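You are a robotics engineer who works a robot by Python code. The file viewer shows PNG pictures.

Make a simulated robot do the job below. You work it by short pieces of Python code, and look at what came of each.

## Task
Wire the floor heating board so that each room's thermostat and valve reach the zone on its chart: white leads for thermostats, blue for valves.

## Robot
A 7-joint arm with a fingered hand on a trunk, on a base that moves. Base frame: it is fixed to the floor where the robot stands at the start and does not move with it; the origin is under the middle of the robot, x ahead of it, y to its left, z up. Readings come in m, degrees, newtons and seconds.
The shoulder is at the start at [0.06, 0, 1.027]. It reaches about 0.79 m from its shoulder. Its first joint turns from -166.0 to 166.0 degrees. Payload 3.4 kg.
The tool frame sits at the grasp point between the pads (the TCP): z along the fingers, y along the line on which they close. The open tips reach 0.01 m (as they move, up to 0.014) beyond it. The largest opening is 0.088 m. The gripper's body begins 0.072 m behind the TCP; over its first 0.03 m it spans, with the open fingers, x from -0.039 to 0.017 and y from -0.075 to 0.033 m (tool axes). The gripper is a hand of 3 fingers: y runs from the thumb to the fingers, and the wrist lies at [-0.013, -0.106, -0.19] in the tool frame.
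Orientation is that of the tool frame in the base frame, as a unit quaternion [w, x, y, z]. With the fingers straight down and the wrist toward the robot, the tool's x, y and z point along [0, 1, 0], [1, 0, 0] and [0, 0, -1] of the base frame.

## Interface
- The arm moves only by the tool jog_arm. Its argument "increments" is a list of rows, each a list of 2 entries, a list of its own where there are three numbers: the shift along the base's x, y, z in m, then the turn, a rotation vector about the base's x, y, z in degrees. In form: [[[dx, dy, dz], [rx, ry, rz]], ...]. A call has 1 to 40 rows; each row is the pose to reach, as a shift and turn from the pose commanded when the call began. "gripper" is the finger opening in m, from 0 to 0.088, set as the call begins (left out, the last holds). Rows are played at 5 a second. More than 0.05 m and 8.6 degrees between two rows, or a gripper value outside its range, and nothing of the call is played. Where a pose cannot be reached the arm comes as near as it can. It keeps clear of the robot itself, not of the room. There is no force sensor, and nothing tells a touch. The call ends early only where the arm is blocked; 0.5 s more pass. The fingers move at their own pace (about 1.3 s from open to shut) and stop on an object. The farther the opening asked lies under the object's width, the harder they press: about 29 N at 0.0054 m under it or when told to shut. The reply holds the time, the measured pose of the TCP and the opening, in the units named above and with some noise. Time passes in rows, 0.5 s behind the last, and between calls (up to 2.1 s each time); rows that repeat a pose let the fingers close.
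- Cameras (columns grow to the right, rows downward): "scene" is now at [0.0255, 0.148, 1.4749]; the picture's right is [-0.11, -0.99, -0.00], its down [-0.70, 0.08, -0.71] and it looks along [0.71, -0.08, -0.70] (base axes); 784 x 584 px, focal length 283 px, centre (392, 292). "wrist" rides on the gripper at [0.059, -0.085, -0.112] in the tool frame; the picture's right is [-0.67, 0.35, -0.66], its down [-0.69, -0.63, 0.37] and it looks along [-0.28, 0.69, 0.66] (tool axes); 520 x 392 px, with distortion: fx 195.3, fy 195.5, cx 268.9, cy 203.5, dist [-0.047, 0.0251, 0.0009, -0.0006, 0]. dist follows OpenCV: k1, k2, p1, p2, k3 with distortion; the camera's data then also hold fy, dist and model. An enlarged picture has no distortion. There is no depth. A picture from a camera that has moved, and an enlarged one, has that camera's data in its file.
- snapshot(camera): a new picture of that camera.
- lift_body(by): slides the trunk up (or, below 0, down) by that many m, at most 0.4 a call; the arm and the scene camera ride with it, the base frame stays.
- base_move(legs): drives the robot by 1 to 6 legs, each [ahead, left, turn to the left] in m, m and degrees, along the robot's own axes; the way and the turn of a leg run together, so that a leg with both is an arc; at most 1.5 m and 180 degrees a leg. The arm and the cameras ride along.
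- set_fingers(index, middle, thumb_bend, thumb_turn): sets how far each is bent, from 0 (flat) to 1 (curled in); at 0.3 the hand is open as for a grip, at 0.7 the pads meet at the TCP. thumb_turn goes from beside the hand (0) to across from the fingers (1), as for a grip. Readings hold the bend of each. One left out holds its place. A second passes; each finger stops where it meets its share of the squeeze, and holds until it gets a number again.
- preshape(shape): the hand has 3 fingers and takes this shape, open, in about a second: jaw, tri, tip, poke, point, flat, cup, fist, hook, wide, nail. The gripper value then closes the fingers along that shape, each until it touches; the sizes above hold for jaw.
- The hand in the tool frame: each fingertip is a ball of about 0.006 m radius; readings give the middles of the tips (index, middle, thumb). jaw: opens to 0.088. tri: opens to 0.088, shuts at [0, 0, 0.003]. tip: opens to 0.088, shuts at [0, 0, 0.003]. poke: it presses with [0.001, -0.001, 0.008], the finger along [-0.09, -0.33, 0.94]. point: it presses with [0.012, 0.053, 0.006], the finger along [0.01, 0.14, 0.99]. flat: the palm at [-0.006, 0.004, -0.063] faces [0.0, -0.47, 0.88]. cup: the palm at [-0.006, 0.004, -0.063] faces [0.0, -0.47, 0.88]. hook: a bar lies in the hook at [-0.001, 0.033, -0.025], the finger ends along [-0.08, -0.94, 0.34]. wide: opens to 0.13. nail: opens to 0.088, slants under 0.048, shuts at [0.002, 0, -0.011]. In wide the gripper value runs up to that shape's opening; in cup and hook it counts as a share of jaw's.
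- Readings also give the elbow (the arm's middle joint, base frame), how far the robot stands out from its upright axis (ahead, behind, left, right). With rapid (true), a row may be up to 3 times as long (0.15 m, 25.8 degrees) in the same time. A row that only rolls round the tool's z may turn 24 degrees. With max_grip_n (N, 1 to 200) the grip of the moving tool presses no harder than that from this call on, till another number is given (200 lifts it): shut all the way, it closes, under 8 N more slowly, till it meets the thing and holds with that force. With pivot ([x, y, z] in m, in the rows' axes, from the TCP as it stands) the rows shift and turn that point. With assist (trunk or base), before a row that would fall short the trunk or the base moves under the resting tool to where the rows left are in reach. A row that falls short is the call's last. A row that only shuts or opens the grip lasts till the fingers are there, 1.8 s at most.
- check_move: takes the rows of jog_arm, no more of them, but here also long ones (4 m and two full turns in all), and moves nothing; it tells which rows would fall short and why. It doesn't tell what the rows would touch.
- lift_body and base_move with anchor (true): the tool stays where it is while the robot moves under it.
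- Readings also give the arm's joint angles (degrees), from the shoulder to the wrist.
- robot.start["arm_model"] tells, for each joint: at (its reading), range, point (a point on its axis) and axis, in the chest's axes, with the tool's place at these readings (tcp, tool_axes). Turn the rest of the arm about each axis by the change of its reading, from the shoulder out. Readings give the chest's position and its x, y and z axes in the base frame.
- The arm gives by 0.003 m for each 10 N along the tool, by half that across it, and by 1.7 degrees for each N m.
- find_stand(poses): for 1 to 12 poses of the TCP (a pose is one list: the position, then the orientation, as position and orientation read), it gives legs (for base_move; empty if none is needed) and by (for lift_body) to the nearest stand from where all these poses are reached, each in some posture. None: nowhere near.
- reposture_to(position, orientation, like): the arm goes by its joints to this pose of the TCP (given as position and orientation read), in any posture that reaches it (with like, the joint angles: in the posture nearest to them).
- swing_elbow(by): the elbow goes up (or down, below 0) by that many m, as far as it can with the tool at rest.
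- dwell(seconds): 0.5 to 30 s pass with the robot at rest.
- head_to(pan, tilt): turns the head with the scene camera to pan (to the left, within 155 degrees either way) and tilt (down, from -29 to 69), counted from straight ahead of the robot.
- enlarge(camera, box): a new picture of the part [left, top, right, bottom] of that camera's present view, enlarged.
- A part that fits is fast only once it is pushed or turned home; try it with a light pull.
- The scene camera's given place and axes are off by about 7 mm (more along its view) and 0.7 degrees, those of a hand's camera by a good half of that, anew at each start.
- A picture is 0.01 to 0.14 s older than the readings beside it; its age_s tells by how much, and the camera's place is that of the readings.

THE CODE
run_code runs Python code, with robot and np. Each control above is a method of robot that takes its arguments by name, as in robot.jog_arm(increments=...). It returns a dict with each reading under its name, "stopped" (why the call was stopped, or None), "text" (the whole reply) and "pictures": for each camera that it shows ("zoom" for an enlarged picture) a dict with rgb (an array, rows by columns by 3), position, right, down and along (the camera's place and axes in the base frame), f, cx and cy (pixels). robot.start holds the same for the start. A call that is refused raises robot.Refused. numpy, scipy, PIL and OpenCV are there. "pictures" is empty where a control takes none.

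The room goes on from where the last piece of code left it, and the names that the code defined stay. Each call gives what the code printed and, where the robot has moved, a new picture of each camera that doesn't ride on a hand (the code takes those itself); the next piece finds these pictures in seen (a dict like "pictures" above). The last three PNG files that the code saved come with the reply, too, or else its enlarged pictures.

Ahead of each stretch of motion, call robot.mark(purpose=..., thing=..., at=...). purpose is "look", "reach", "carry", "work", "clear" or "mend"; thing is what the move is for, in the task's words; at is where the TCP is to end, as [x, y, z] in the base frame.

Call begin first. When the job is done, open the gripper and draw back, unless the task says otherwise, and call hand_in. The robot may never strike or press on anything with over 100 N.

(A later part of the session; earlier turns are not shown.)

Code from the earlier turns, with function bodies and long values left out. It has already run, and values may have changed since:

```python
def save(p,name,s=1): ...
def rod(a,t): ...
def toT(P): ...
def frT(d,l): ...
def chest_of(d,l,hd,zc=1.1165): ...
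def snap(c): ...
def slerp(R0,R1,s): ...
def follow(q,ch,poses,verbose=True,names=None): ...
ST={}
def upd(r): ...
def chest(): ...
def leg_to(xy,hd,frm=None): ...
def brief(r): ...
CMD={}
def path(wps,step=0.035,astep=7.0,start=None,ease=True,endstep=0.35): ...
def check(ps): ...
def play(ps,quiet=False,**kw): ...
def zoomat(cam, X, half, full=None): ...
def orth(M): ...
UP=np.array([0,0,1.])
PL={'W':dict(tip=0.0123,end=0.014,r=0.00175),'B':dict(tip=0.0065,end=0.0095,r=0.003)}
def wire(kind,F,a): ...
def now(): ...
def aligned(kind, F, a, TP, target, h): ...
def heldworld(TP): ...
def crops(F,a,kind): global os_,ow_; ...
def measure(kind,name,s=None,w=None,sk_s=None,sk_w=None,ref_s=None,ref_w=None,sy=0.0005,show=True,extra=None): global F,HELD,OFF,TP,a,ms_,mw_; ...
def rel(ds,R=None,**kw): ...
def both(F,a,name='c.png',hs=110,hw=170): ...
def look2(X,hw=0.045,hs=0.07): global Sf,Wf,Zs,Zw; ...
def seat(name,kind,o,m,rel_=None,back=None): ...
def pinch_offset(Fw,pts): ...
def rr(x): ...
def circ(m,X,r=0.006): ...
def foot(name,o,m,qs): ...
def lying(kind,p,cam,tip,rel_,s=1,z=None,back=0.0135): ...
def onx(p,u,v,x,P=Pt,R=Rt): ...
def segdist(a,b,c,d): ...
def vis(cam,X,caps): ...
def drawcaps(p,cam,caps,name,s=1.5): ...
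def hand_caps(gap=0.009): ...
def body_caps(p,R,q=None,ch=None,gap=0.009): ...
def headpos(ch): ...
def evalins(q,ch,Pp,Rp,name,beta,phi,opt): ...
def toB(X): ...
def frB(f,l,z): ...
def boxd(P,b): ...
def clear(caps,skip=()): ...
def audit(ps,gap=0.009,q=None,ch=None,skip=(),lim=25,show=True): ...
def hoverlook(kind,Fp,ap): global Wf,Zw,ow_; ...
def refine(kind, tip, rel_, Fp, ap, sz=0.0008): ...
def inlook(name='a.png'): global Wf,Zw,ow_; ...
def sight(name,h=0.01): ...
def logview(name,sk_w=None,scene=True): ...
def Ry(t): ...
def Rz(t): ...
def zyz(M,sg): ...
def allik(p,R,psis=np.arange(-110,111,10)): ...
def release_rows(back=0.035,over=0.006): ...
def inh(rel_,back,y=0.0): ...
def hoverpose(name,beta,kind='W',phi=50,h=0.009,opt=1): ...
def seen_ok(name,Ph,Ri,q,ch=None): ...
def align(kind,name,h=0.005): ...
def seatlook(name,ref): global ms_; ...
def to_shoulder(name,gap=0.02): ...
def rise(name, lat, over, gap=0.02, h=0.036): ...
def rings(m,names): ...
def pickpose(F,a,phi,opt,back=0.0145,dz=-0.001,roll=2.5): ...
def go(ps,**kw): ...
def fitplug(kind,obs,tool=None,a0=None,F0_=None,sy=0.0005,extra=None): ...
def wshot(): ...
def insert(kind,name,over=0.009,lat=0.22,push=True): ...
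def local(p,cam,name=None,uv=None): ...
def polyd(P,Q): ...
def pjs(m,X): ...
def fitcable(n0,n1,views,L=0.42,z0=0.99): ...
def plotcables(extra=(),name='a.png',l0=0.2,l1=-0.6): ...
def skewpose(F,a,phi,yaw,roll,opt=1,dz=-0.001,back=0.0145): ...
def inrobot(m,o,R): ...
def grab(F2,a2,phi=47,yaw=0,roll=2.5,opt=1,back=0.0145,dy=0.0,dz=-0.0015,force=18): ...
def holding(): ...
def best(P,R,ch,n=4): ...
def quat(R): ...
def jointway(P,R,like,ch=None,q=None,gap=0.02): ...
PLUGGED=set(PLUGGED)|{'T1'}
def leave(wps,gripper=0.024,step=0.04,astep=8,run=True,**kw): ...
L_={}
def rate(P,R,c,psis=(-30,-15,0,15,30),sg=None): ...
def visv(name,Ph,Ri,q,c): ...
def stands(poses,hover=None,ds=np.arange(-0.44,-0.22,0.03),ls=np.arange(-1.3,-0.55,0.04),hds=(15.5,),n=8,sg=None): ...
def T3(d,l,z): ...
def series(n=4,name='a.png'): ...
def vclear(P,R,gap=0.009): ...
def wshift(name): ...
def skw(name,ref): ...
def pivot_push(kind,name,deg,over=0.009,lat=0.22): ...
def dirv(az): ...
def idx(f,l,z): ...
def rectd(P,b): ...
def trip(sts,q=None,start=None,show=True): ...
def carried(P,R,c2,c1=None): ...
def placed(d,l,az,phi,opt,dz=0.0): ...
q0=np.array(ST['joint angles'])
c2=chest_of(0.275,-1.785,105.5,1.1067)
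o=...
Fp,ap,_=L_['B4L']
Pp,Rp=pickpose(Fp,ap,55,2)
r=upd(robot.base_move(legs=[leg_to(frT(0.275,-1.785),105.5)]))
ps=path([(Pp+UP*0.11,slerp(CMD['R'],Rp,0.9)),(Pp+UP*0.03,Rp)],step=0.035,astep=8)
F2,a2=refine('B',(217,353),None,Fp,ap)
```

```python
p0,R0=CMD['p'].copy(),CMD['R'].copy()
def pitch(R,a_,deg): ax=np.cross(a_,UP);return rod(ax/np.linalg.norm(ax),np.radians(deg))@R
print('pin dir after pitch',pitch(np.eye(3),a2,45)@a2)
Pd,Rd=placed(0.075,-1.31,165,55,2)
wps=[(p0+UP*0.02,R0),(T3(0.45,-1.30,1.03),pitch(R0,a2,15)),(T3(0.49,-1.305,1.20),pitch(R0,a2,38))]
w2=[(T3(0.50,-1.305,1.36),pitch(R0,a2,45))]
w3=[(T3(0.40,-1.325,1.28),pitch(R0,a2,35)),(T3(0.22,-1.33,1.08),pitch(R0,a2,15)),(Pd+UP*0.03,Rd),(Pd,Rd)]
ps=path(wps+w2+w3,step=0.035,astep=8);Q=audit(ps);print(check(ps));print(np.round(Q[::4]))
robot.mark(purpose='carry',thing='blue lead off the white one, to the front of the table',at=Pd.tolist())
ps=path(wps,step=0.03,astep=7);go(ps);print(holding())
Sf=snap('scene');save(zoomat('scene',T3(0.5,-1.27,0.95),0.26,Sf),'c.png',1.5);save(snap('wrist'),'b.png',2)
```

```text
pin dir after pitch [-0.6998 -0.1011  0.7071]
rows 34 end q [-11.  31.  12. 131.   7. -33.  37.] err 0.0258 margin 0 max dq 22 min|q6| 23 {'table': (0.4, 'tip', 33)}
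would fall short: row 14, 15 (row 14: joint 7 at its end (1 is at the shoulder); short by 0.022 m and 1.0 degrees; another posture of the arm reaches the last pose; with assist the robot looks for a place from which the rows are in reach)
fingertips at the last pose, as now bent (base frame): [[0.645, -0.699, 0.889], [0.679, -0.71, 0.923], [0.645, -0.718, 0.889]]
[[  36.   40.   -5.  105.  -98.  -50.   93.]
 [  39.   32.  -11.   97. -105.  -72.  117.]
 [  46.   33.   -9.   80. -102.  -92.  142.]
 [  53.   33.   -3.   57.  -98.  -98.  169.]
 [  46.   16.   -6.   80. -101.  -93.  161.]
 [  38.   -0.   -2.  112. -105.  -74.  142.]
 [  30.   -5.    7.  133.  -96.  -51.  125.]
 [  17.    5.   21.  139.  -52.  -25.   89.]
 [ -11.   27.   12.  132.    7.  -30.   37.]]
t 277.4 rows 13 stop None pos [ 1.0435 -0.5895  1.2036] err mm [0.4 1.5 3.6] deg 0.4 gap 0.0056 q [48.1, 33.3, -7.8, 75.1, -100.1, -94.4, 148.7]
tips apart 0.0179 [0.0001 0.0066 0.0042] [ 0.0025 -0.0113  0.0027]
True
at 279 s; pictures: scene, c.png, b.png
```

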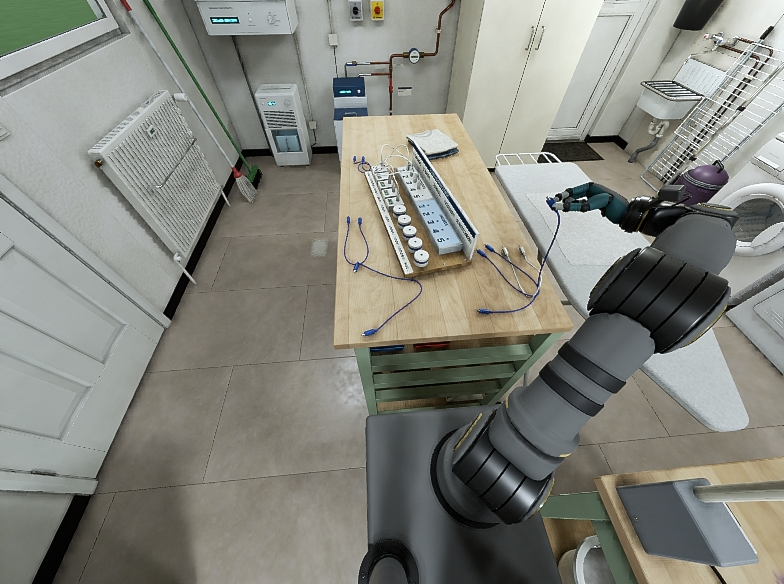

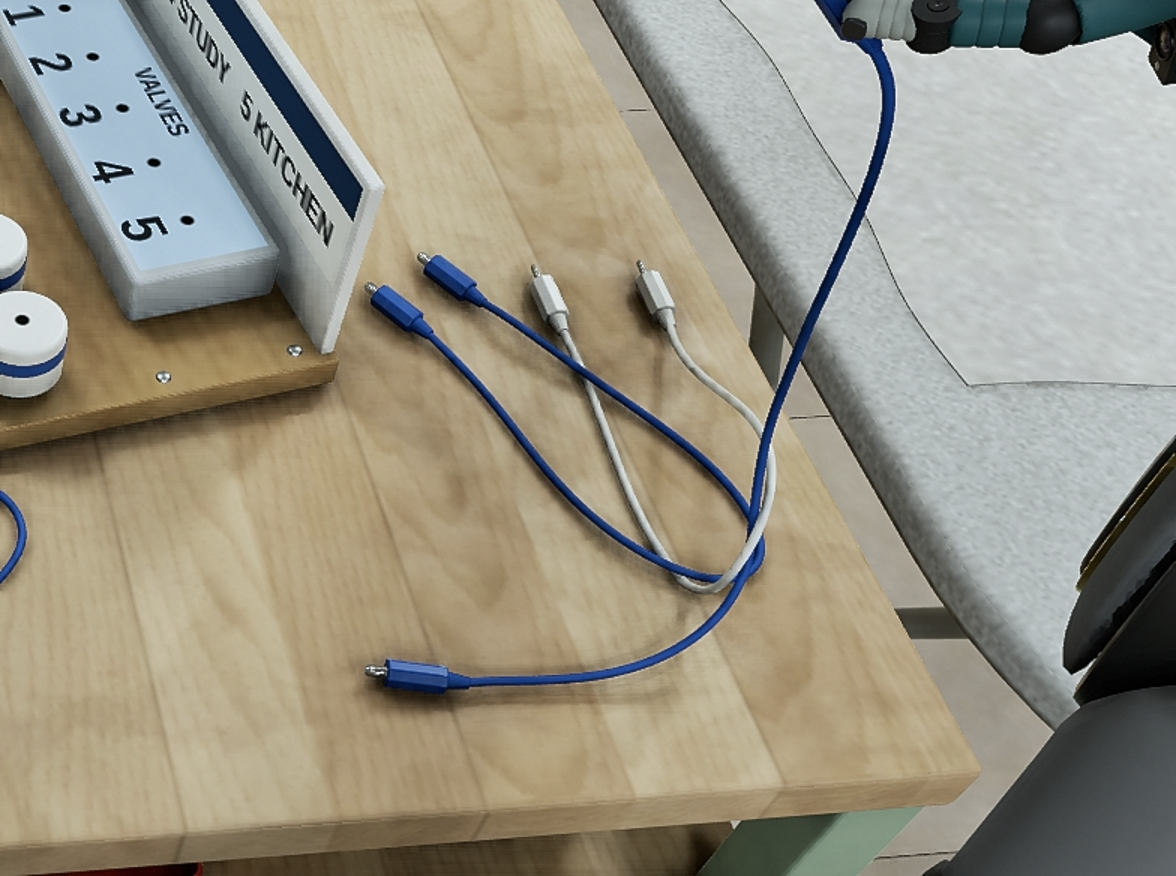

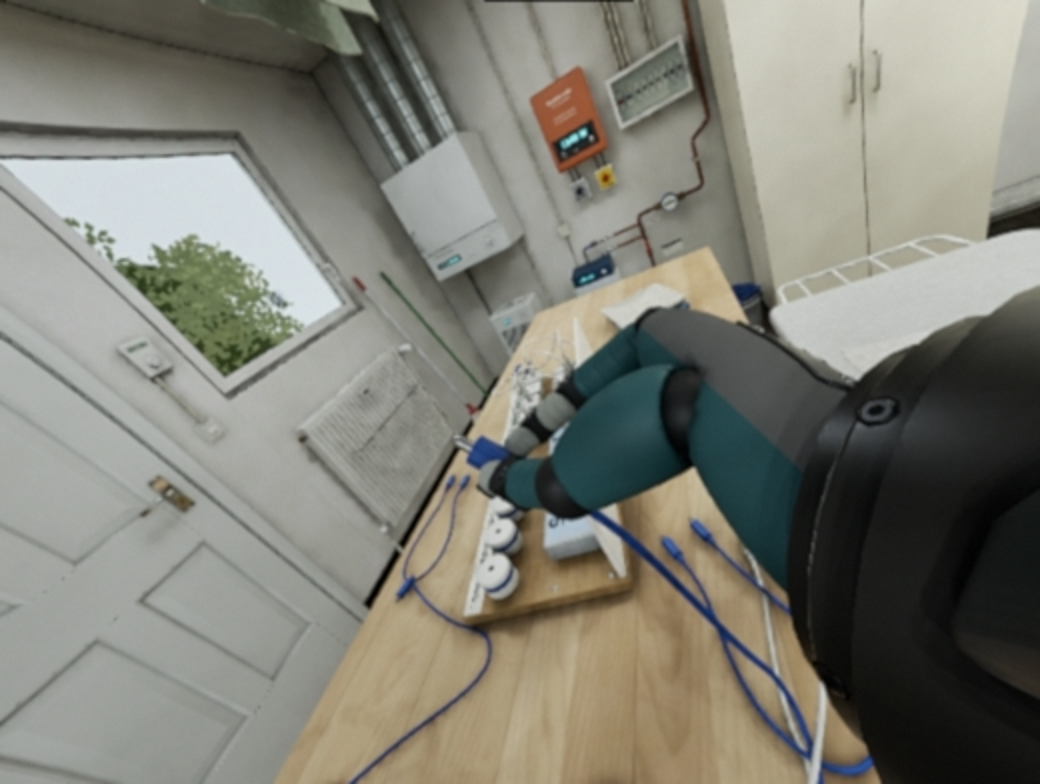

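```python
w2=[(T3(0.495,-1.31,1.37),pitch(R0,a2,33))]
ps=path(w2,step=0.025,astep=7);audit(ps);go(ps);print(holding())
Sf=snap('scene');save(zoomat('scene',T3(0.5,-1.27,0.95),0.26,Sf),'c.png',1.5);save(snap('wrist'),'b.png',2)
```

```text
rows 9 end q [  49.   40.  -16.   30.  -92. -104.  172.] err 0.0537 margin 0 max dq 8 min|q6| 94 {}
would fall short: row 7, 8, 9 (row 7: joint 7 at its end (1 is at the shoulder); short by 0.008 m and 0.0 degrees; another posture of the arm reaches the last pose; with assist the robot looks for a place from which the rows are in reach)
fingertips at the last pose, as now bent (base frame): [[1.045, -0.587, 1.372], [1.099, -0.59, 1.384], [1.048, -0.606, 1.372]]
Traceback (most recent call last):
  File "code195", line 3, in <module>
    ps=path(w2,step=0.025,astep=7);audit(ps);go(ps);print(holding())
                                             ~~^^^^
  File "code80", line 10, in go
    if 'every row' not in t: print(t);raise RuntimeError('out of reach')
                                      ^^^^^^^^^^^^^^^^^^^^^^^^^^^^^^^^^^
RuntimeError: out of reach
at 281 s; pictures: scene
```

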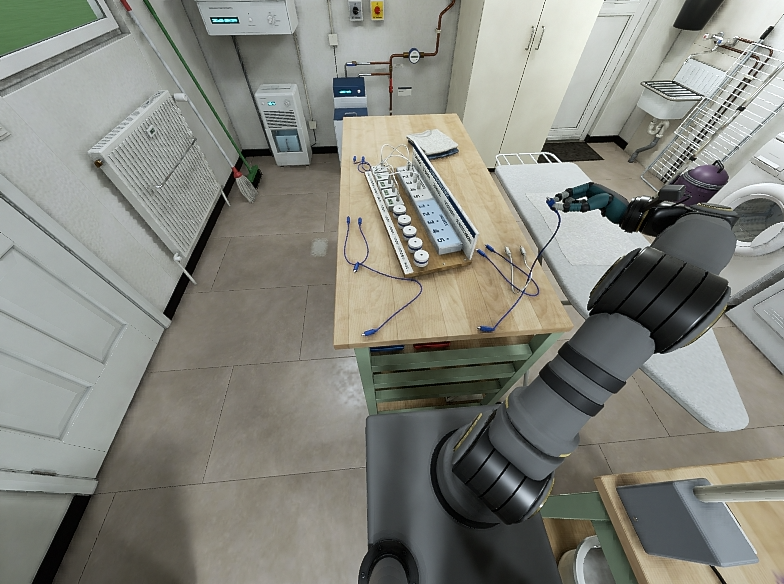

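```python
done=False
for yaw,pt in((-25,38),(-35,38),(-35,28),(-50,28)):
    Rl=Rz(np.radians(yaw))@pitch(R0,a2,pt)
    ps=path([(T3(0.485,-1.30,1.37),Rl)],step=0.03,astep=7)
    if 'every row' in check(ps): print(yaw,pt);audit(ps);play(ps);done=True;break
print(done,holding())
Sf=snap('scene');save(zoomat('scene',T3(0.5,-1.27,0.95),0.26,Sf),'c.png',1.5);save(snap('wrist'),'b.png',2)
```

```text
tips apart 0.0179 [0.0001 0.0066 0.0042] [ 0.0025 -0.0113  0.0027]
False True
at 282 s; pictures: scene, c.png, b.png
```

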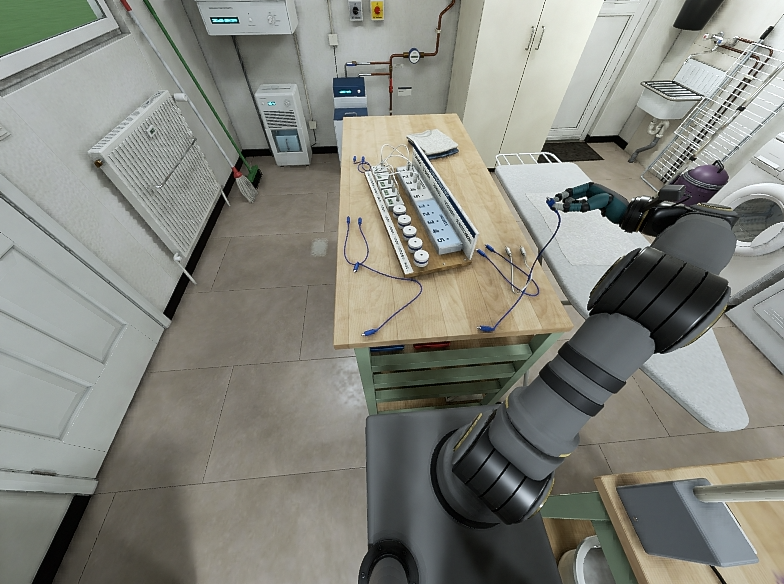

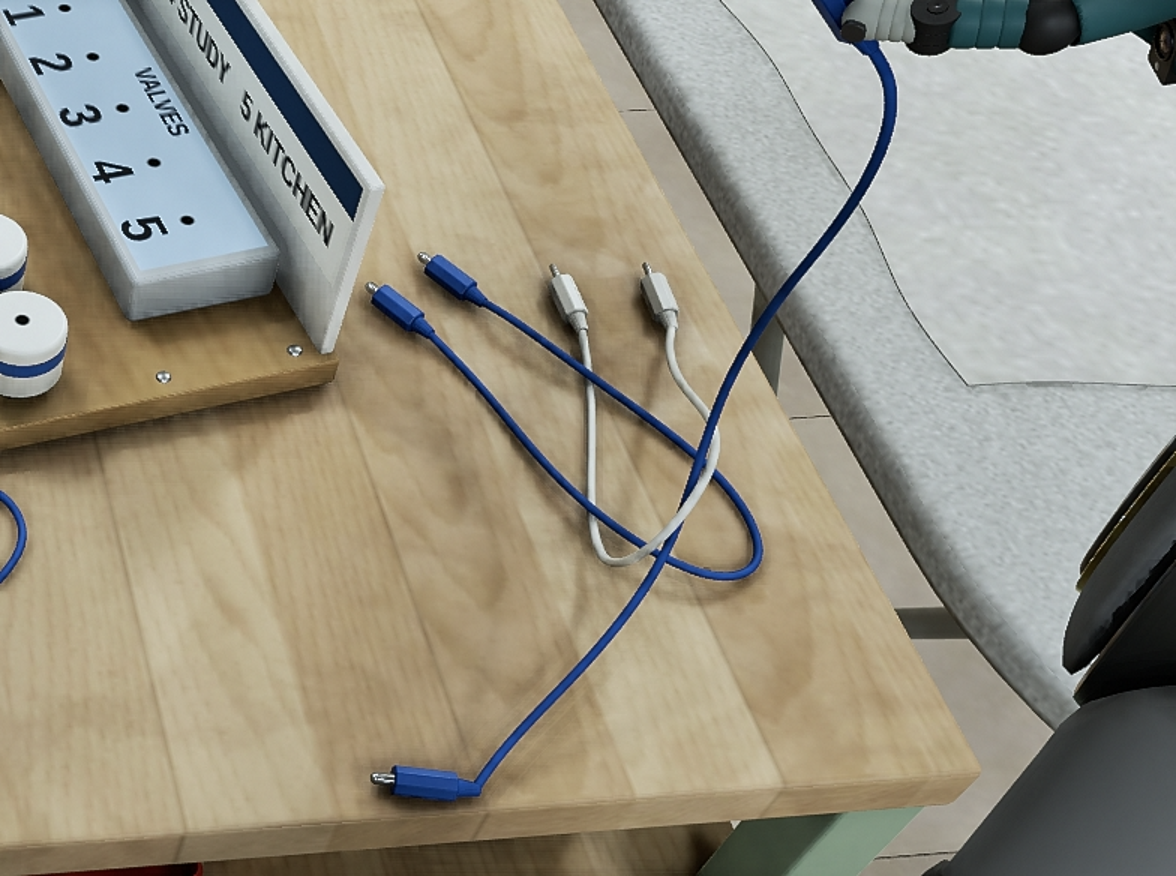

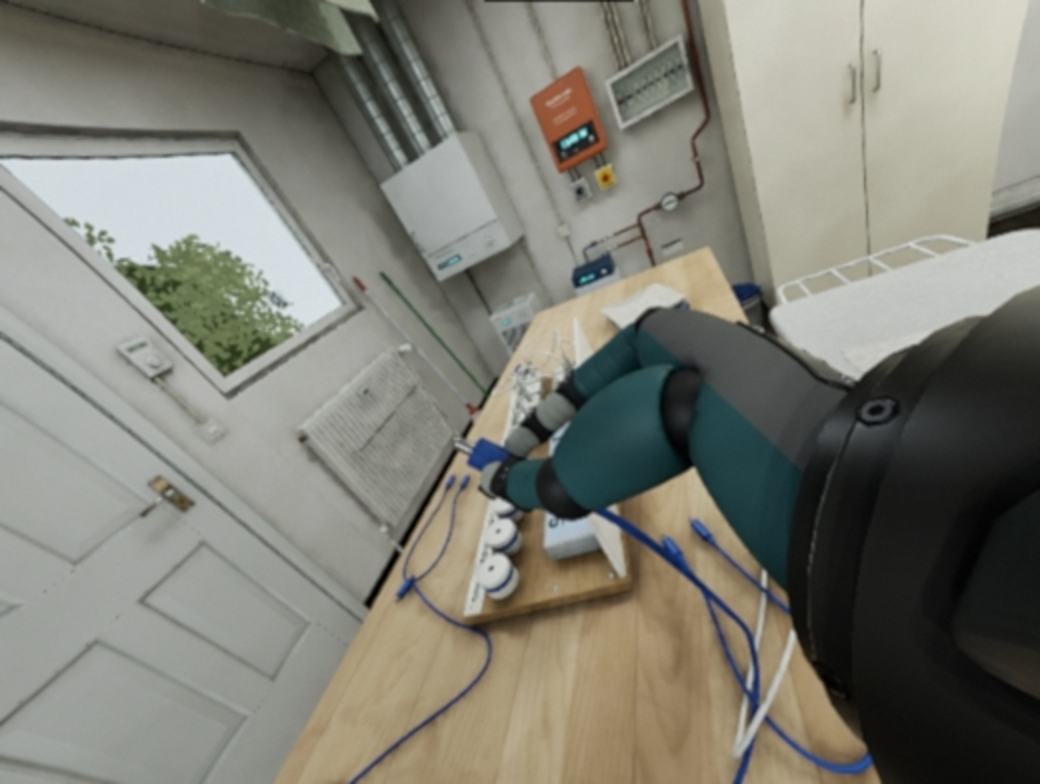

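```python
ch=chest();q0=np.array(ST['joint angles']);res=[]
for d in(0.44,0.48):
  for yaw in(-60,-30,0,30):
    for pt in(0,20,38):
      for rl in(-30,0,30):
        ad=Rz(np.radians(yaw))@pitch(np.eye(3),a2,pt)@a2
        Rl=rod(ad,np.radians(rl))@Rz(np.radians(yaw))@pitch(R0,a2,pt)
        o=follow(q0,ch,[(T3(d,-1.30,1.37),Rl)],verbose=False)[0]
        if o[2]<0.002: res.append((round(o[3]),d,yaw,pt,rl,np.round(o[0]).astype(int).tolist()))
res.sort(key=lambda x:-x[0])
for x in res[:30]: print(x)
```

```text
(26, 0.44, -30, 20, -30, [38, -18, -1, 109, -94, -33, 140])
(26, 0.44, -30, 38, -30, [39, -18, -1, 117, -67, -36, 128])
(26, 0.48, -60, 38, -30, [72, -28, 36, 120, -5, -13, 84])
(26, 0.48, -30, 20, -30, [40, -12, -5, 103, -94, -38, 138])
(26, 0.48, -30, 38, -30, [41, -12, -4, 111, -70, -41, 131])
(25, 0.44, 0, 0, -30, [40, 3, -8, 79, -106, -71, 132])
(25, 0.44, 0, 20, -30, [44, 4, -6, 87, -93, -73, 137])
(25, 0.44, 0, 38, -30, [46, 4, -4, 95, -81, -74, 142])
(24, 0.48, 0, 0, -30, [44, 11, -10, 70, -104, -77, 132])
(24, 0.48, 0, 20, -30, [47, 12, -7, 78, -92, -78, 139])
(24, 0.48, 0, 38, -30, [50, 11, -4, 86, -82, -78, 144])
(23, 0.44, -60, 38, -30, [76, -37, 41, 122, -7, -10, 93])
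(23, 0.48, -30, 0, -30, [38, -11, -4, 94, -122, -38, 149])
(18, 0.44, -30, 0, -30, [40, -16, 3, 99, -125, -34, 154])
(15, 0.44, 30, 38, -30, [52, 32, 6, 57, -87, -100, 155])
(14, 0.44, 30, 20, -30, [50, 35, 3, 44, -93, -101, 148])
(13, 0.44, 30, 0, -30, [48, 36, 1, 33, -100, -102, 138])
(10, 0.48, 30, 38, -30, [54, 44, 7, 38, -87, -102, 162])
(1, 0.44, 0, 0, 0, [36, 28, -17, 31, -121, -99, 171])
(1, 0.48, -60, 20, -30, [83, -31, 40, 111, -104, -11, 171])
at 282 s; pictures: none, as the robot has not moved
```

```python
def ori(R0,a_,yaw,pt,rl):
    M=Rz(np.radians(yaw))@pitch(np.eye(3),a_,pt);return rod(M@a_,np.radians(rl))@M@R0
Rl=ori(R0,a2,-10,35,-30)
ps=path([(T3(0.475,-1.295,1.385),Rl)],step=0.03,astep=7);audit(ps);go(ps);print(holding())
Sf=snap('scene');save(zoomat('scene',T3(0.5,-1.27,0.95),0.26,Sf),'c.png',1.5);save(snap('wrist'),'b.png',2)
```

```text
rows 8 end q [ 49.   3.  -3.  93. -83. -65. 143.] err 0.0000 margin 22 max dq 5 min|q6| 65 {}
t 284.7 rows 8 stop None pos [ 1.028  -0.5855  1.3892] err mm [ 2.  -0.1  4.2] deg 0.5 gap 0.0001 q [43.9, 3.2, -7.9, 91.3, -83.0, -65.5, 143.9]
tips apart 0.0050 [0.0039 0.001  0.0033] [-0.0008 -0.004   0.0021]
False
at 285 s; pictures: scene, c.png, b.png
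```

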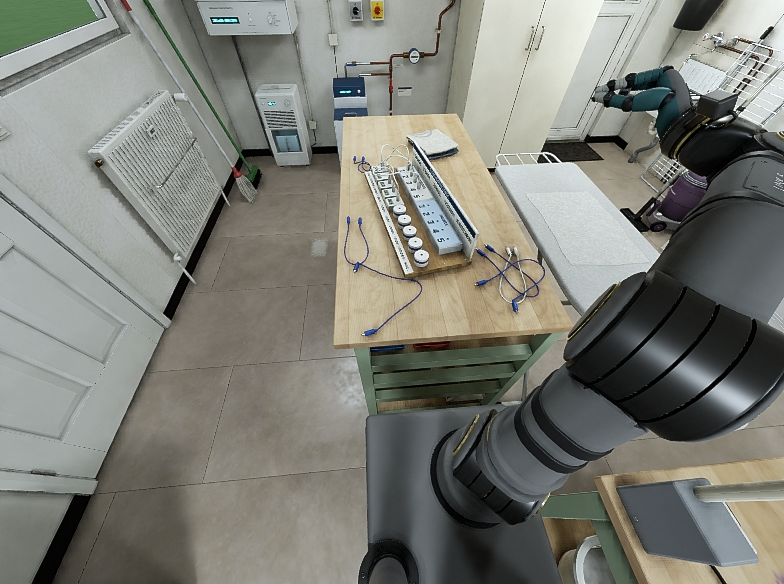

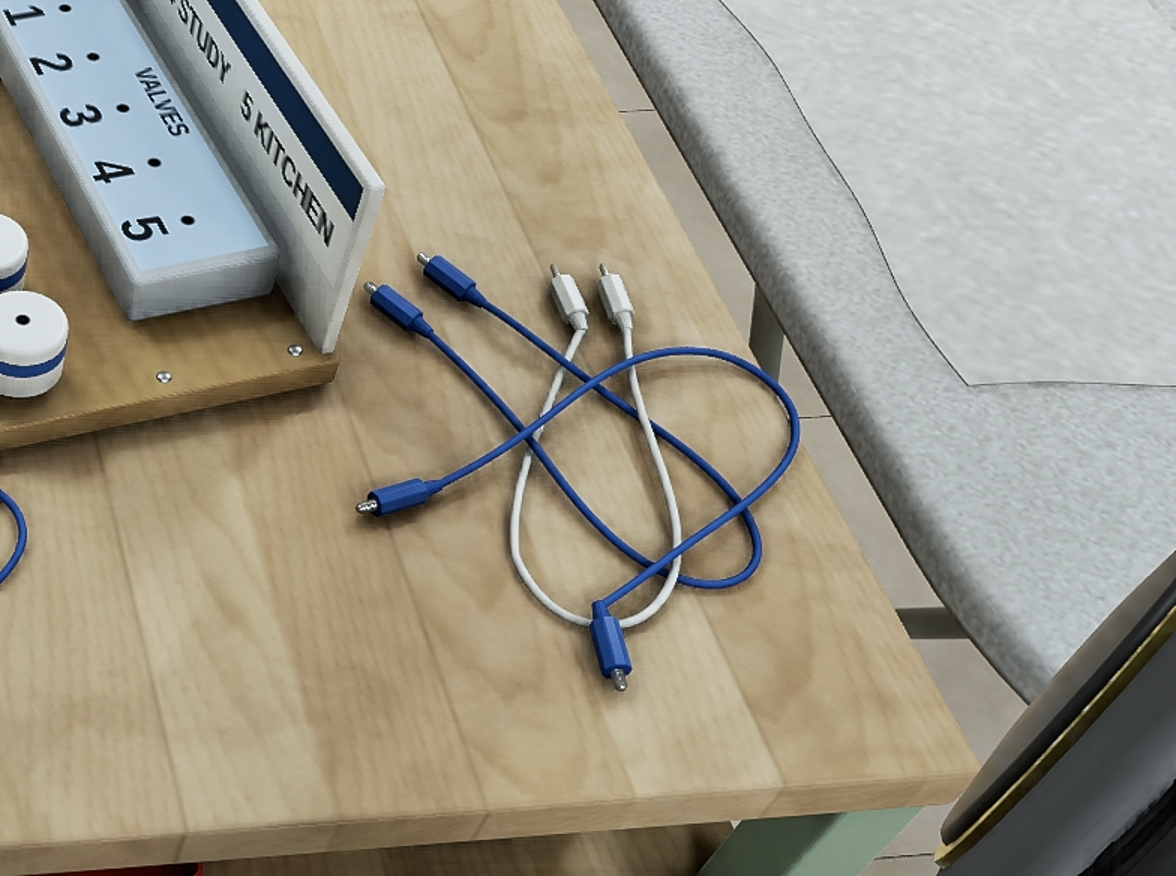

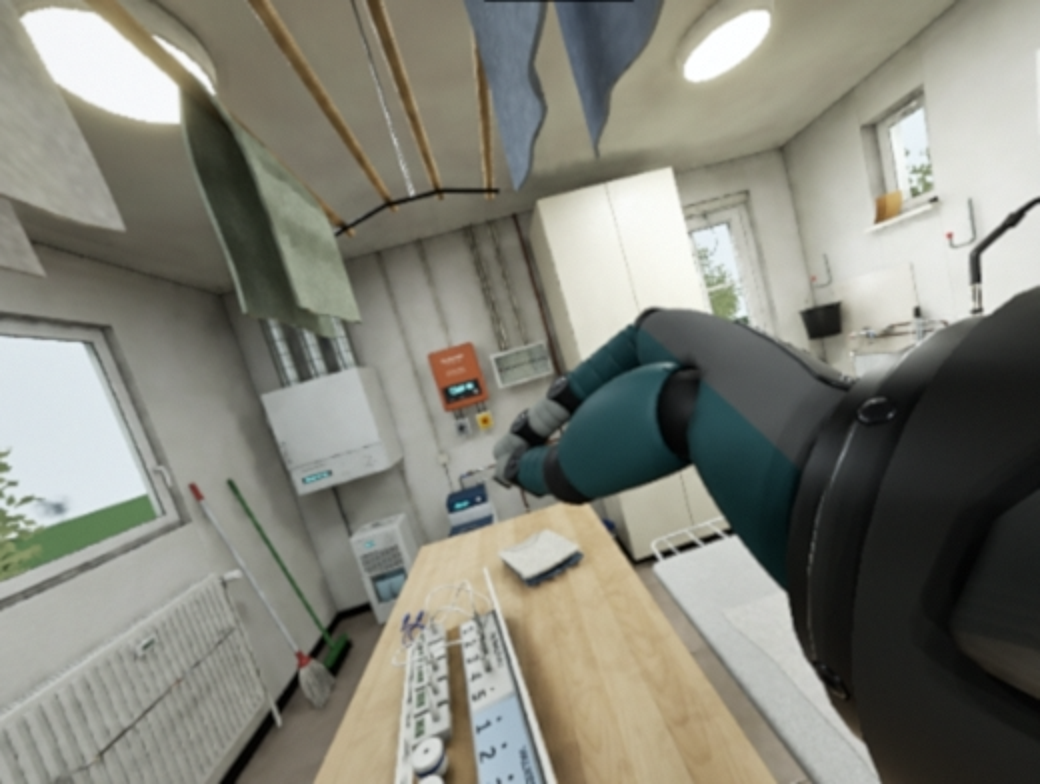

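```python
old=set(PLUGGED)
def scan(name,kind,extra,betas=(10,20,30,40,50,60,70),phi=48):
    global PLUGGED
    PLUGGED=old|set(extra)
    for b in betas:
        Ph,Ri=hoverpose(name,b,kind,phi);c=clear(body_caps(Ph-UP*(0.009+PL[kind]['end']+0.004),Ri,gap=0.009),skip=(name,));c2_=clear(body_caps(Ph-UP*(0.009+PL[kind]['end']),Ri,gap=0.022),skip=(name,))
        print(name,b,{k:(min(v[0],c2_[k][0]),v[1]) for k,v in c.items() if min(v[0],c2_[k][0])<14 and k not in('ctl',)})
    PLUGGED=set(old)
scan('ZT5','W',['ZV1','ZV2','V1','V2','V3']);scan('T2','W',[],betas=(0,15,30,45,60));scan('ZV1','B',['ZV2','V1','V2','V3'],betas=(10,25,40,55));scan('V1','B',['V2','V3'],betas=(15,30,45,60));scan('ZV3','B',['V1','V2','V5'],betas=(50,60,70));scan('ZV4','B',['V1','V2','V3','V5'],betas=(50,60,70))
Z1=zoomat('scene',T3(0.53,-1.23,0.886),0.17);save(Z1,'a.png',1.6)
```

```text
ZT5 10 {'plugT5': (11.1, 'palm')}
ZT5 20 {'plugT5': (13.6, 'flange'), 'plugZV1': (12.3, 'finger')}
ZT5 30 {'plugT5': (12.9, 'flange'), 'plugZV1': (10.1, 'mid')}
ZT5 40 {'plugZV1': (6.3, 'mid'), 'plugV1': (13.3, 'flange')}
ZT5 50 {'plugZV1': (-0.2, 'mid'), 'plugV1': (3.4, 'flange')}
ZT5 60 {'plugZV1': (-5.7, 'mid'), 'plugV1': (1.0, 'flange')}
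ZT5 70 {'sign': (13.3, 'finger'), 'plugZV1': (-5.0, 'mid'), 'plugV1': (7.4, 'flange')}
T2 0 {'therm': (5.6, 'tip')}
T2 15 {'therm': (5.6, 'tip'), 'plugT3': (11.2, 'finger')}
T2 30 {'therm': (5.6, 'tip'), 'plugT3': (6.9, 'mid')}
T2 45 {'therm': (5.6, 'tip'), 'plugT3': (0.9, 'mid')}
T2 60 {'therm': (5.6, 'tip'), 'plugT3': (-7.3, 'mid')}
ZV1 10 {'plugV1': (6.8, 'palm'), 'plugZV2': (3.5, 'finger')}
ZV1 25 {'plugV1': (-2.7, 'flange'), 'plugZV2': (-3.4, 'finger')}
ZV1 40 {'plugV1': (3.5, 'flange'), 'plugZV2': (-7.5, 'mid'), 'plugV2': (11.0, 'flange')}
ZV1 55 {'plugZV2': (-13.1, 'mid'), 'plugV2': (0.1, 'flange')}
V1 15 {'valves': (5.7, 'tip'), 'plugV2': (11.3, 'finger')}
V1 30 {'valves': (5.7, 'tip'), 'plugV2': (7.0, 'mid')}
V1 45 {'valves': (5.7, 'tip'), 'plugV2': (0.9, 'mid')}
V1 60 {'valves': (5.7, 'tip'), 'plugV2': (-7.3, 'mid')}
ZV3 50 {}
ZV3 60 {}
ZV3 70 {'sign': (13.0, 'finger')}
ZV4 50 {}
ZV4 60 {}
ZV4 70 {'sign': (13.1, 'finger'), 'plugV5': (12.0, 'flange')}
at 285 s; pictures: a.png
```

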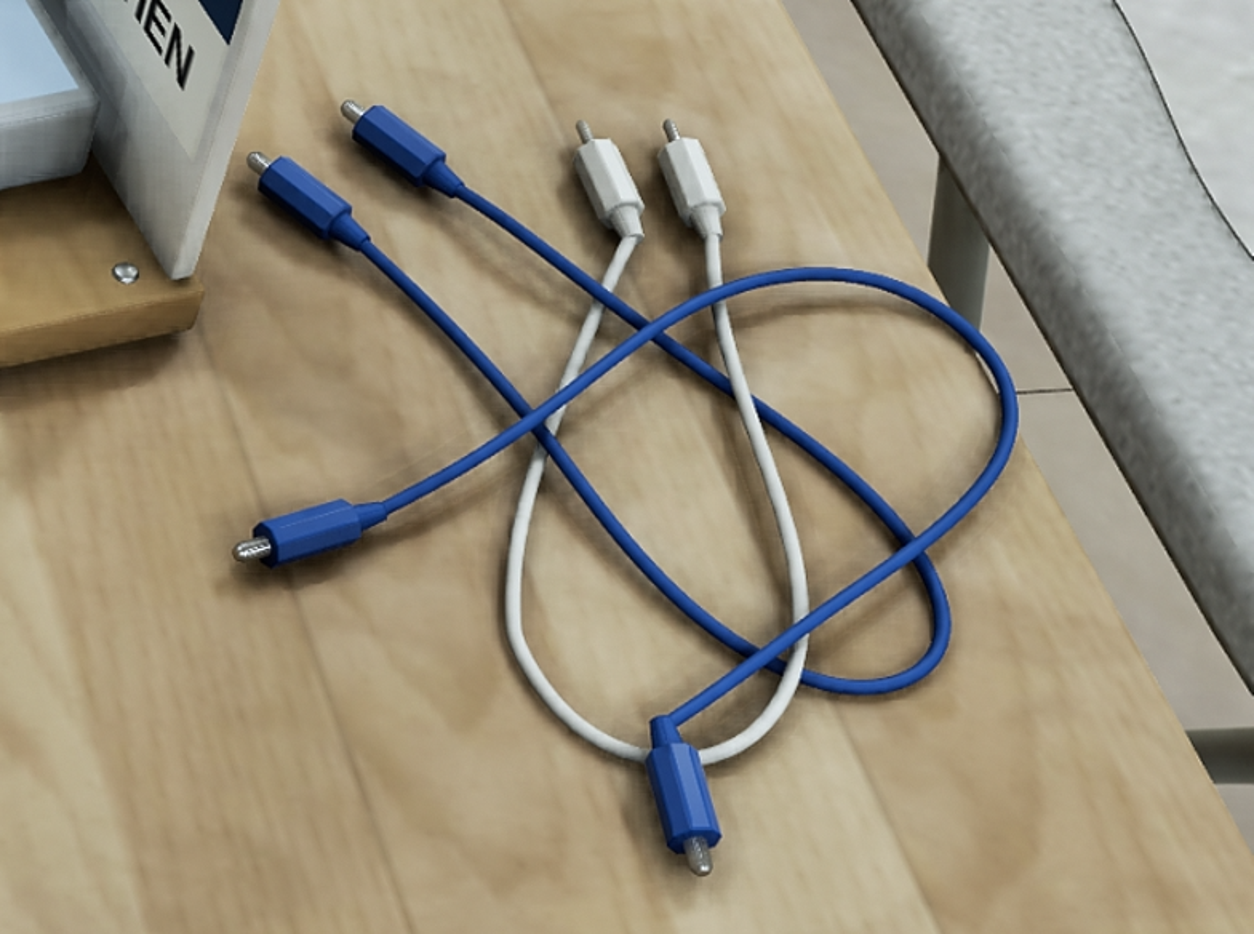

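```python
Fp,ap,az=lying('B',Z1,'scene',(241,549),(384,512),1.6)
L_['B4b']=lying('B',Z1,'scene',(700,865),(663,722),1.6)
Pp,Rp=pickpose(Fp,ap,50,2);Pd,Rd=placed(0.05,-1.325,168,50,2);now()
print({k:v for k,v in clear(body_caps(Pp,Rp,gap=0.024)).items() if v[0]<40})
ps=path([(Pp+UP*0.16,slerp(CMD['R'],Rp,0.85)),(Pp+UP*0.03,Rp)],step=0.04,astep=8);Q=audit(ps,gap=0.024);print(check(ps))
o=follow(Q[-1],chest(),[(Pp,Rp),(T3(0.28,-1.29,0.925),slerp(Rp,Rd,0.5)),(T3(0.12,-1.325,0.92),Rd),(Pd,Rd)])
```

```text
len 0.0432 (model 0.0425) az -151.5 face [ 0.9639 -0.5545  0.886 ] table [ 0.4235 -1.2487]
len 0.0441 (model 0.0425) az -82.1 face [ 1.0705 -0.6317  0.886 ] table [ 0.5055 -1.3515]
{'table': (-1.0, 'tip')}
rows 14 end q [  30.   60.  -14.   68. -109.  -76.  107.] err 0.0000 margin 29 max dq 5 min|q6| 67 {}
every row is in reach
fingertips at the last pose, as now bent (base frame): [[0.975, -0.548, 0.916], [1.01, -0.535, 0.942], [0.981, -0.55, 0.914]]
   0 [  30.   65.  -15.   66. -107.  -75.  105.] err 0.0000 0.0000 m 40 elbow [ 1.02 -0.81  1.19]
   1 [ 16.  32.  -8. 119. -85. -50.  90.] err 0.0000 0.0000 m 28 elbow [ 0.95 -0.88  1.31]
   2 [ -7.  22.   3. 139. -22. -36.  60.] err 0.0000 0.0000 m 8 elbow [ 0.89 -0.93  1.34]
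   3 [-19.  32.   5. 132.  -2. -38.  50.] err 0.0000 0.0000 m 11 elbow [ 0.85 -0.91  1.31]
at 285 s; pictures: scene
```

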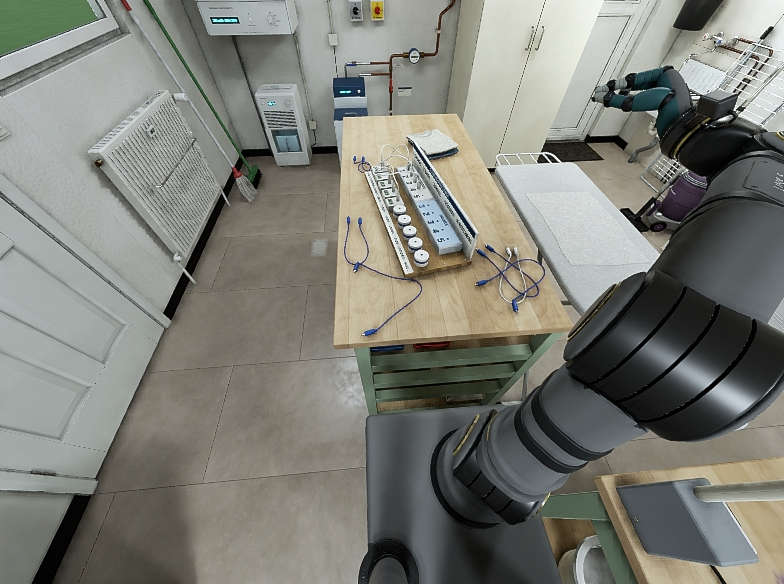

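```python
robot.mark(purpose='mend',thing='blue lead that slipped onto the table',at=(Pp+UP*0.03).tolist())
go(ps,gripper=0.024);hoverlook('B',Fp,ap)
Sf=snap('scene');Z1=zoomat('scene',Fp,0.08,Sf);save(Z1,'c.png',1.2)
```

```text
t 288.2 rows 14 stop None pos [ 0.9786 -0.5451  0.9155] err mm [ 0.   1.6 -1.6] deg 0.3 gap 0.0249 q [35.8, 59.9, -5.0, 67.7, -115.8, -71.8, 108.7]
at 288 s; pictures: scene, a.png, c.png
```

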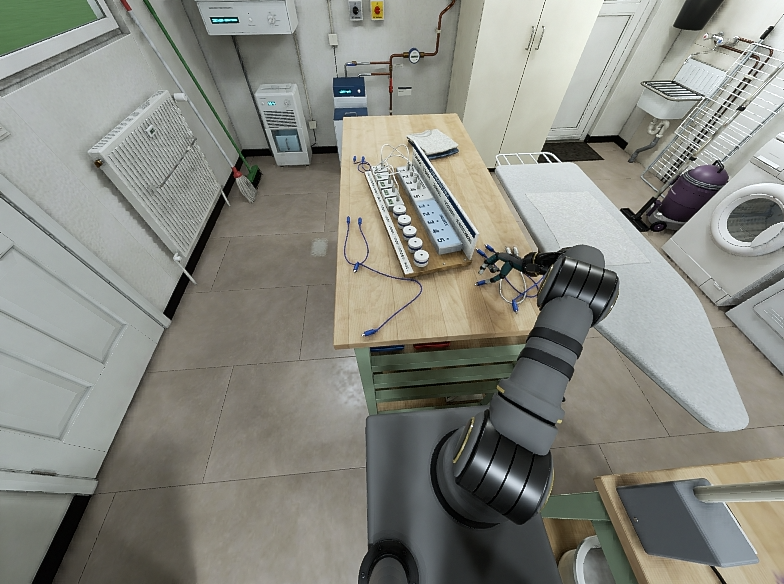

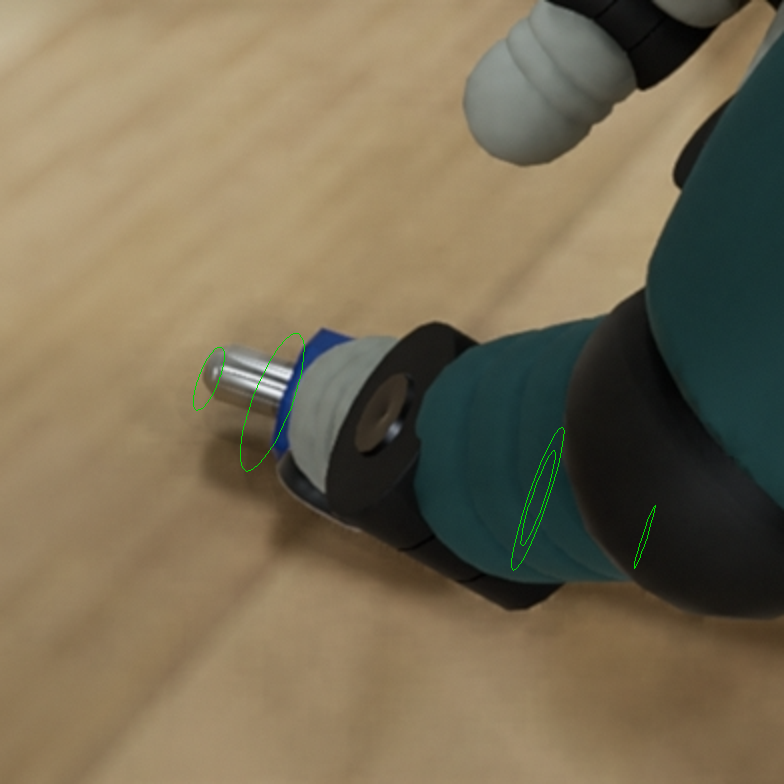

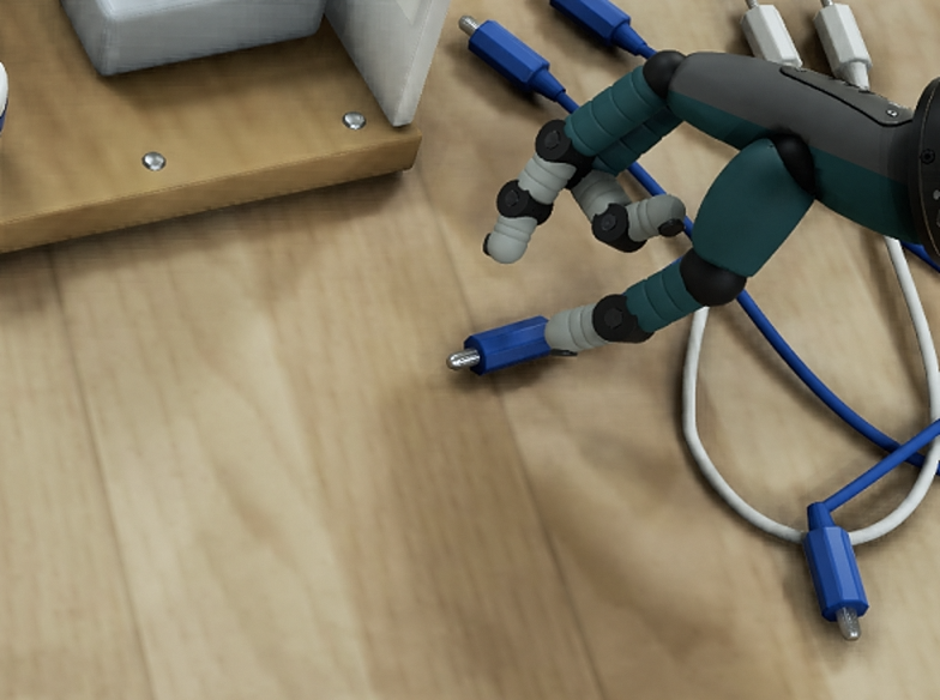

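```python
F2,a2=refine('B',(232,376),None,Fp,ap)
grab(F2,a2,phi=50,opt=2,dz=-0.0025,force=14);print(holding())
p0,R0=CMD['p'].copy(),CMD['R'].copy()
robot.mark(purpose='carry',thing='blue lead to the front of the table',at=Pd.tolist())
ps=path([(p0+UP*0.018,R0),(T3(0.30,-1.28,0.935),slerp(R0,Rd,0.4)),(T3(0.13,-1.305,0.935),Rd),(Pd+UP*0.02,Rd)],step=0.03,astep=7);audit(ps);go(ps);print(holding())
Sf=snap('scene');save(zoomat('scene',T3(0.33,-1.27,0.9),0.36,Sf),'c.png',1.6)
```

```text
shift mm [1.0265 1.7293 0.0148] daz -0.2 res [-0.3  0.   0.9  1.4  0.  -0.1]
t 289.5 rows 4 stop None pos [ 0.9823 -0.5459  0.89  ] err mm [ 2.7 -0.9  4.4] deg 0.6 gap 0.0244 q [35.7, 63.7, -5.4, 65.6, -115.5, -70.9, 107.3]
t 291.2 rows 3 stop None pos [ 0.9802 -0.5471  0.8883] err mm [ 0.6 -2.1  2.7] deg 0.5 gap 0.0074 q [35.7, 63.6, -5.3, 66.0, -115.4, -70.8, 107.0]
[[0.0009, 0.0082, 0.0036], [-0.0057, -0.0032, -0.0437], [0.0027, -0.0105, 0.0024]]
tips apart 0.0187 [0.0009 0.0082 0.0036] [ 0.0027 -0.0105  0.0024]
True
rows 16 end q [-20.  28.   5. 134.  -2. -35.  50.] err 0.0000 margin 11 max dq 15 min|q6| 32 {'table': (14.0, 'tip', 0)}
t 295.5 rows 16 stop None pos [ 0.6265 -0.7303  0.9111] err mm [-0.2 -2.1  3. ] deg 0.3 gap 0.0078 q [-11.5, 26.9, 12.8, 134.2, -0.7, -34.3, 45.6]
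tips apart 0.0190 [0.0008 0.0085 0.0026] [ 0.0027 -0.0105  0.0024]
True
at 296 s; pictures: scene, a.png, c.png
```

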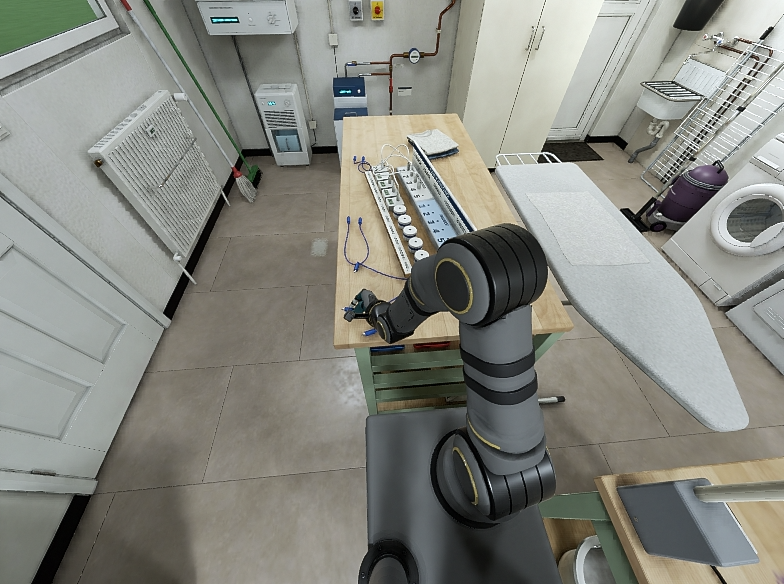

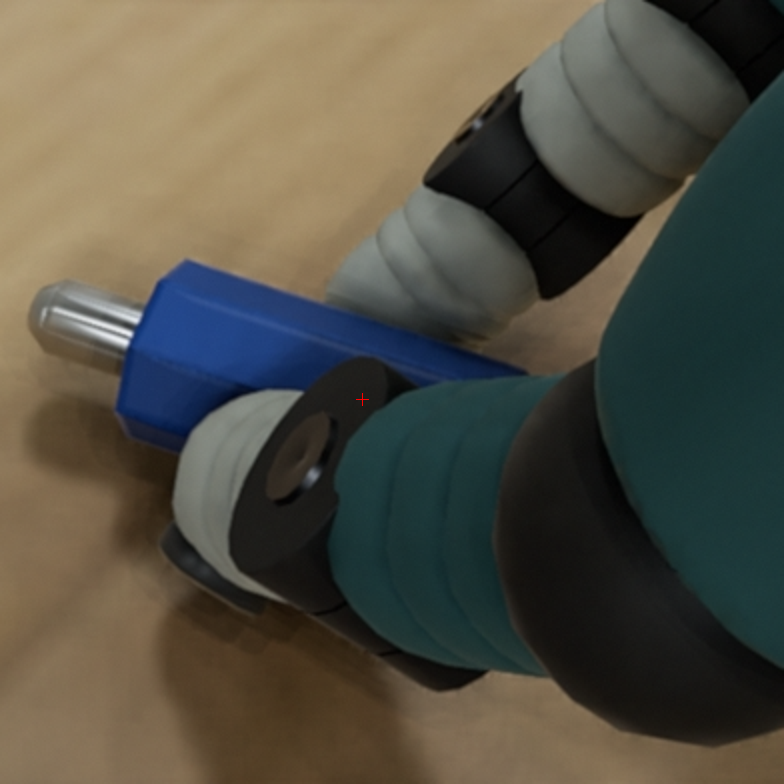

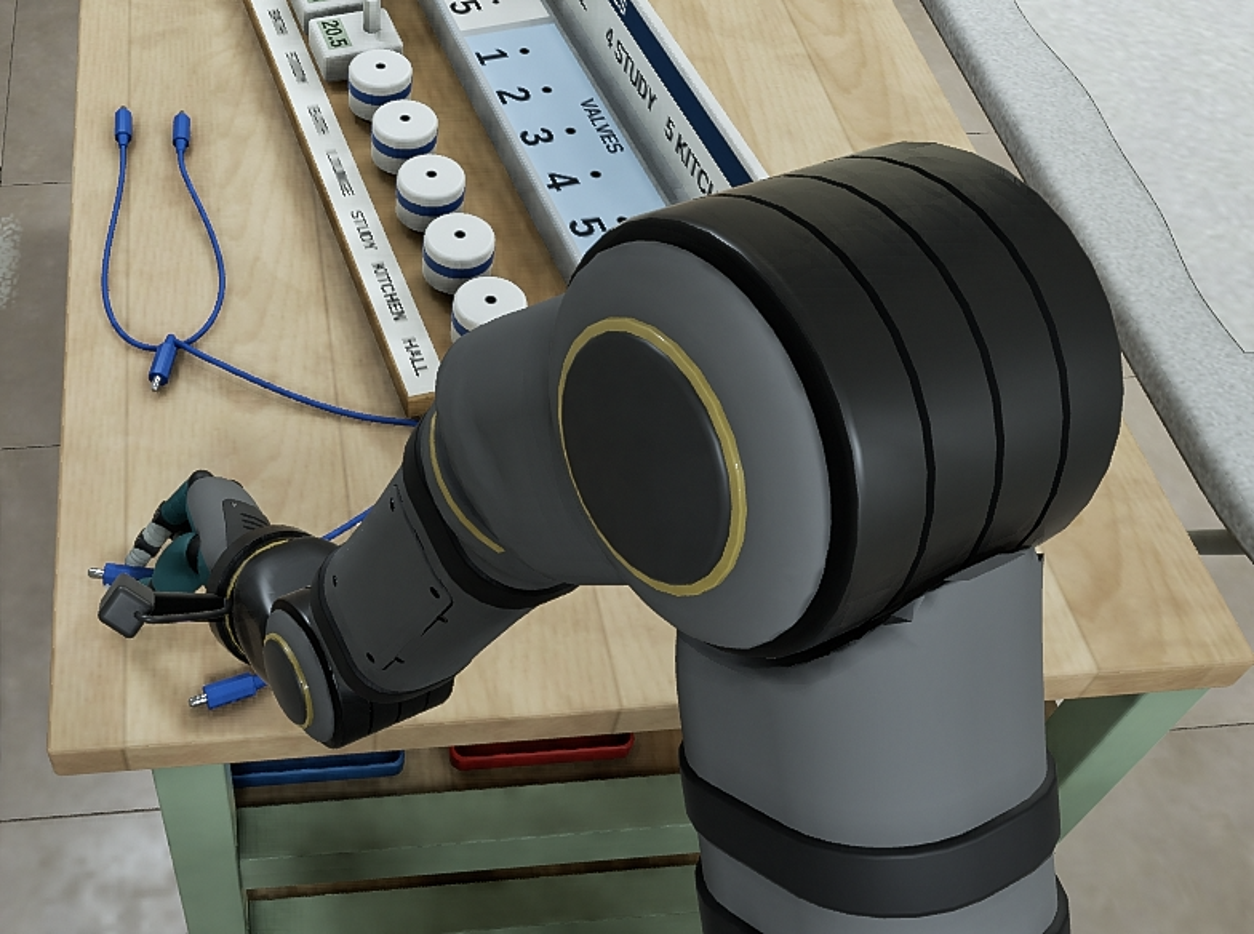

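```python
play(path([(Pd+UP*0.0005,Rd)],step=0.01))
robot.mark(purpose='clear',thing='blue lead set down at the front',at=(Pd+UP*0.12).tolist())
rel([(0,0,0)]*3+[UP*0.006,UP*0.02,UP*0.045],gripper=0.024)
q0=np.array(ST['joint angles'])
Pp,Rp=pickpose(*L_['B5n'][:2],47,1)
for st in((0.29,-1.68,105.5),(0.30,-1.675,95),(0.30,-1.67,105.5)):
    c2=chest_of(*st,1.1067);print(st);trip([st])
    o=follow(q0,c2,[(Pp+UP*0.16+T3(-0.03,-0.1,0)-T3(0,0,0),Rp),(Pp+UP*0.03,Rp),(Pp,Rp)]);print({k:v for k,v in clear(body_caps(Pp,Rp,o[-1][0],c2,0.022)).items() if v[0]<40})
```

```text
t 296.7 rows 4 stop None pos [ 0.628  -0.7288  0.8908] err mm [ 1.3 -0.6  2.2] deg 0.3 gap 0.0077 q [-11.6, 31.8, 12.2, 132.9, -1.2, -37.8, 44.9]
t 300.1 rows 6 stop None pos [ 0.628  -0.7305  0.9338] err mm [ 1.3 -2.3  0.2] deg 0.3 gap 0.0196 q [-10.6, 21.7, 13.7, 135.2, -0.8, -30.2, 46.6]
(0.29, -1.68, 105.5)
[[0.102, -0.016, -0.051]] {'table1': 0.035, 'table2': 0.045, 'cupboard': 0.614, 'pole': 0.336}
   0 [  36.   35.   -8.   82. -131. -100.   -8.] err 0.0000 0.0000 m 8 elbow [ 1.   -0.78  1.3 ]
   1 [  35.   77.   -8.   33. -124. -102.    1.] err 0.0000 0.0000 m 13 elbow [ 1.02 -0.7   1.13]
   2 [  34.   83.  -11.   28. -122. -101.    0.] err 0.0001 0.0001 m 13 elbow [ 1.02 -0.7   1.11]
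{'board': (20.4, 'finger'), 'sign': (18.1, 'mid'), 'table': (-1.2, 'tip'), 'iron': (18.6, 'cam')}
(0.3, -1.675, 95)
[[0.109, -0.016, -10.551]] {'table1': 0.0, 'table2': 0.043, 'cupboard': 0.598, 'pole': 0.336}
   0 [  26.   31.   -5.   88. -132.  -97.   -7.] err 0.0000 0.0000 m 9 elbow [ 1.01 -0.78  1.31]
   1 [  22.   69.   -6.   47. -126.  -97.   -3.] err 0.0000 0.0000 m 18 elbow [ 1.03 -0.69  1.17]
   2 [  21.   74.   -9.   44. -124.  -96.   -5.] err 0.0000 0.0000 m 19 elbow [ 1.03 -0.69  1.15]
{'board': (20.4, 'finger'), 'sign': (18.1, 'mid'), 'table': (-1.2, 'tip'), 'iron': (18.6, 'cam')}
(0.3, -1.67, 105.5)
[[0.112, -0.026, -0.051]] {'table1': 0.025, 'table2': 0.035, 'cupboard': 0.614, 'pole': 0.336}
   0 [  35.   32.   -9.   87. -131.  -99.   -9.] err 0.0000 0.0000 m 7 elbow [ 1.   -0.78  1.31]
   1 [  33.   70.   -8.   46. -125.  -98.   -3.] err 0.0000 0.0000 m 17 elbow [ 1.02 -0.69  1.16]
   2 [  33.   75.  -10.   43. -123.  -97.   -5.] err 0.0000 0.0000 m 17 elbow [ 1.02 -0.69  1.14]
{'board': (20.4, 'finger'), 'sign': (18.1, 'mid'), 'table': (-1.2, 'tip'), 'iron': (18.6, 'cam')}
at 300 s; pictures: scene
```

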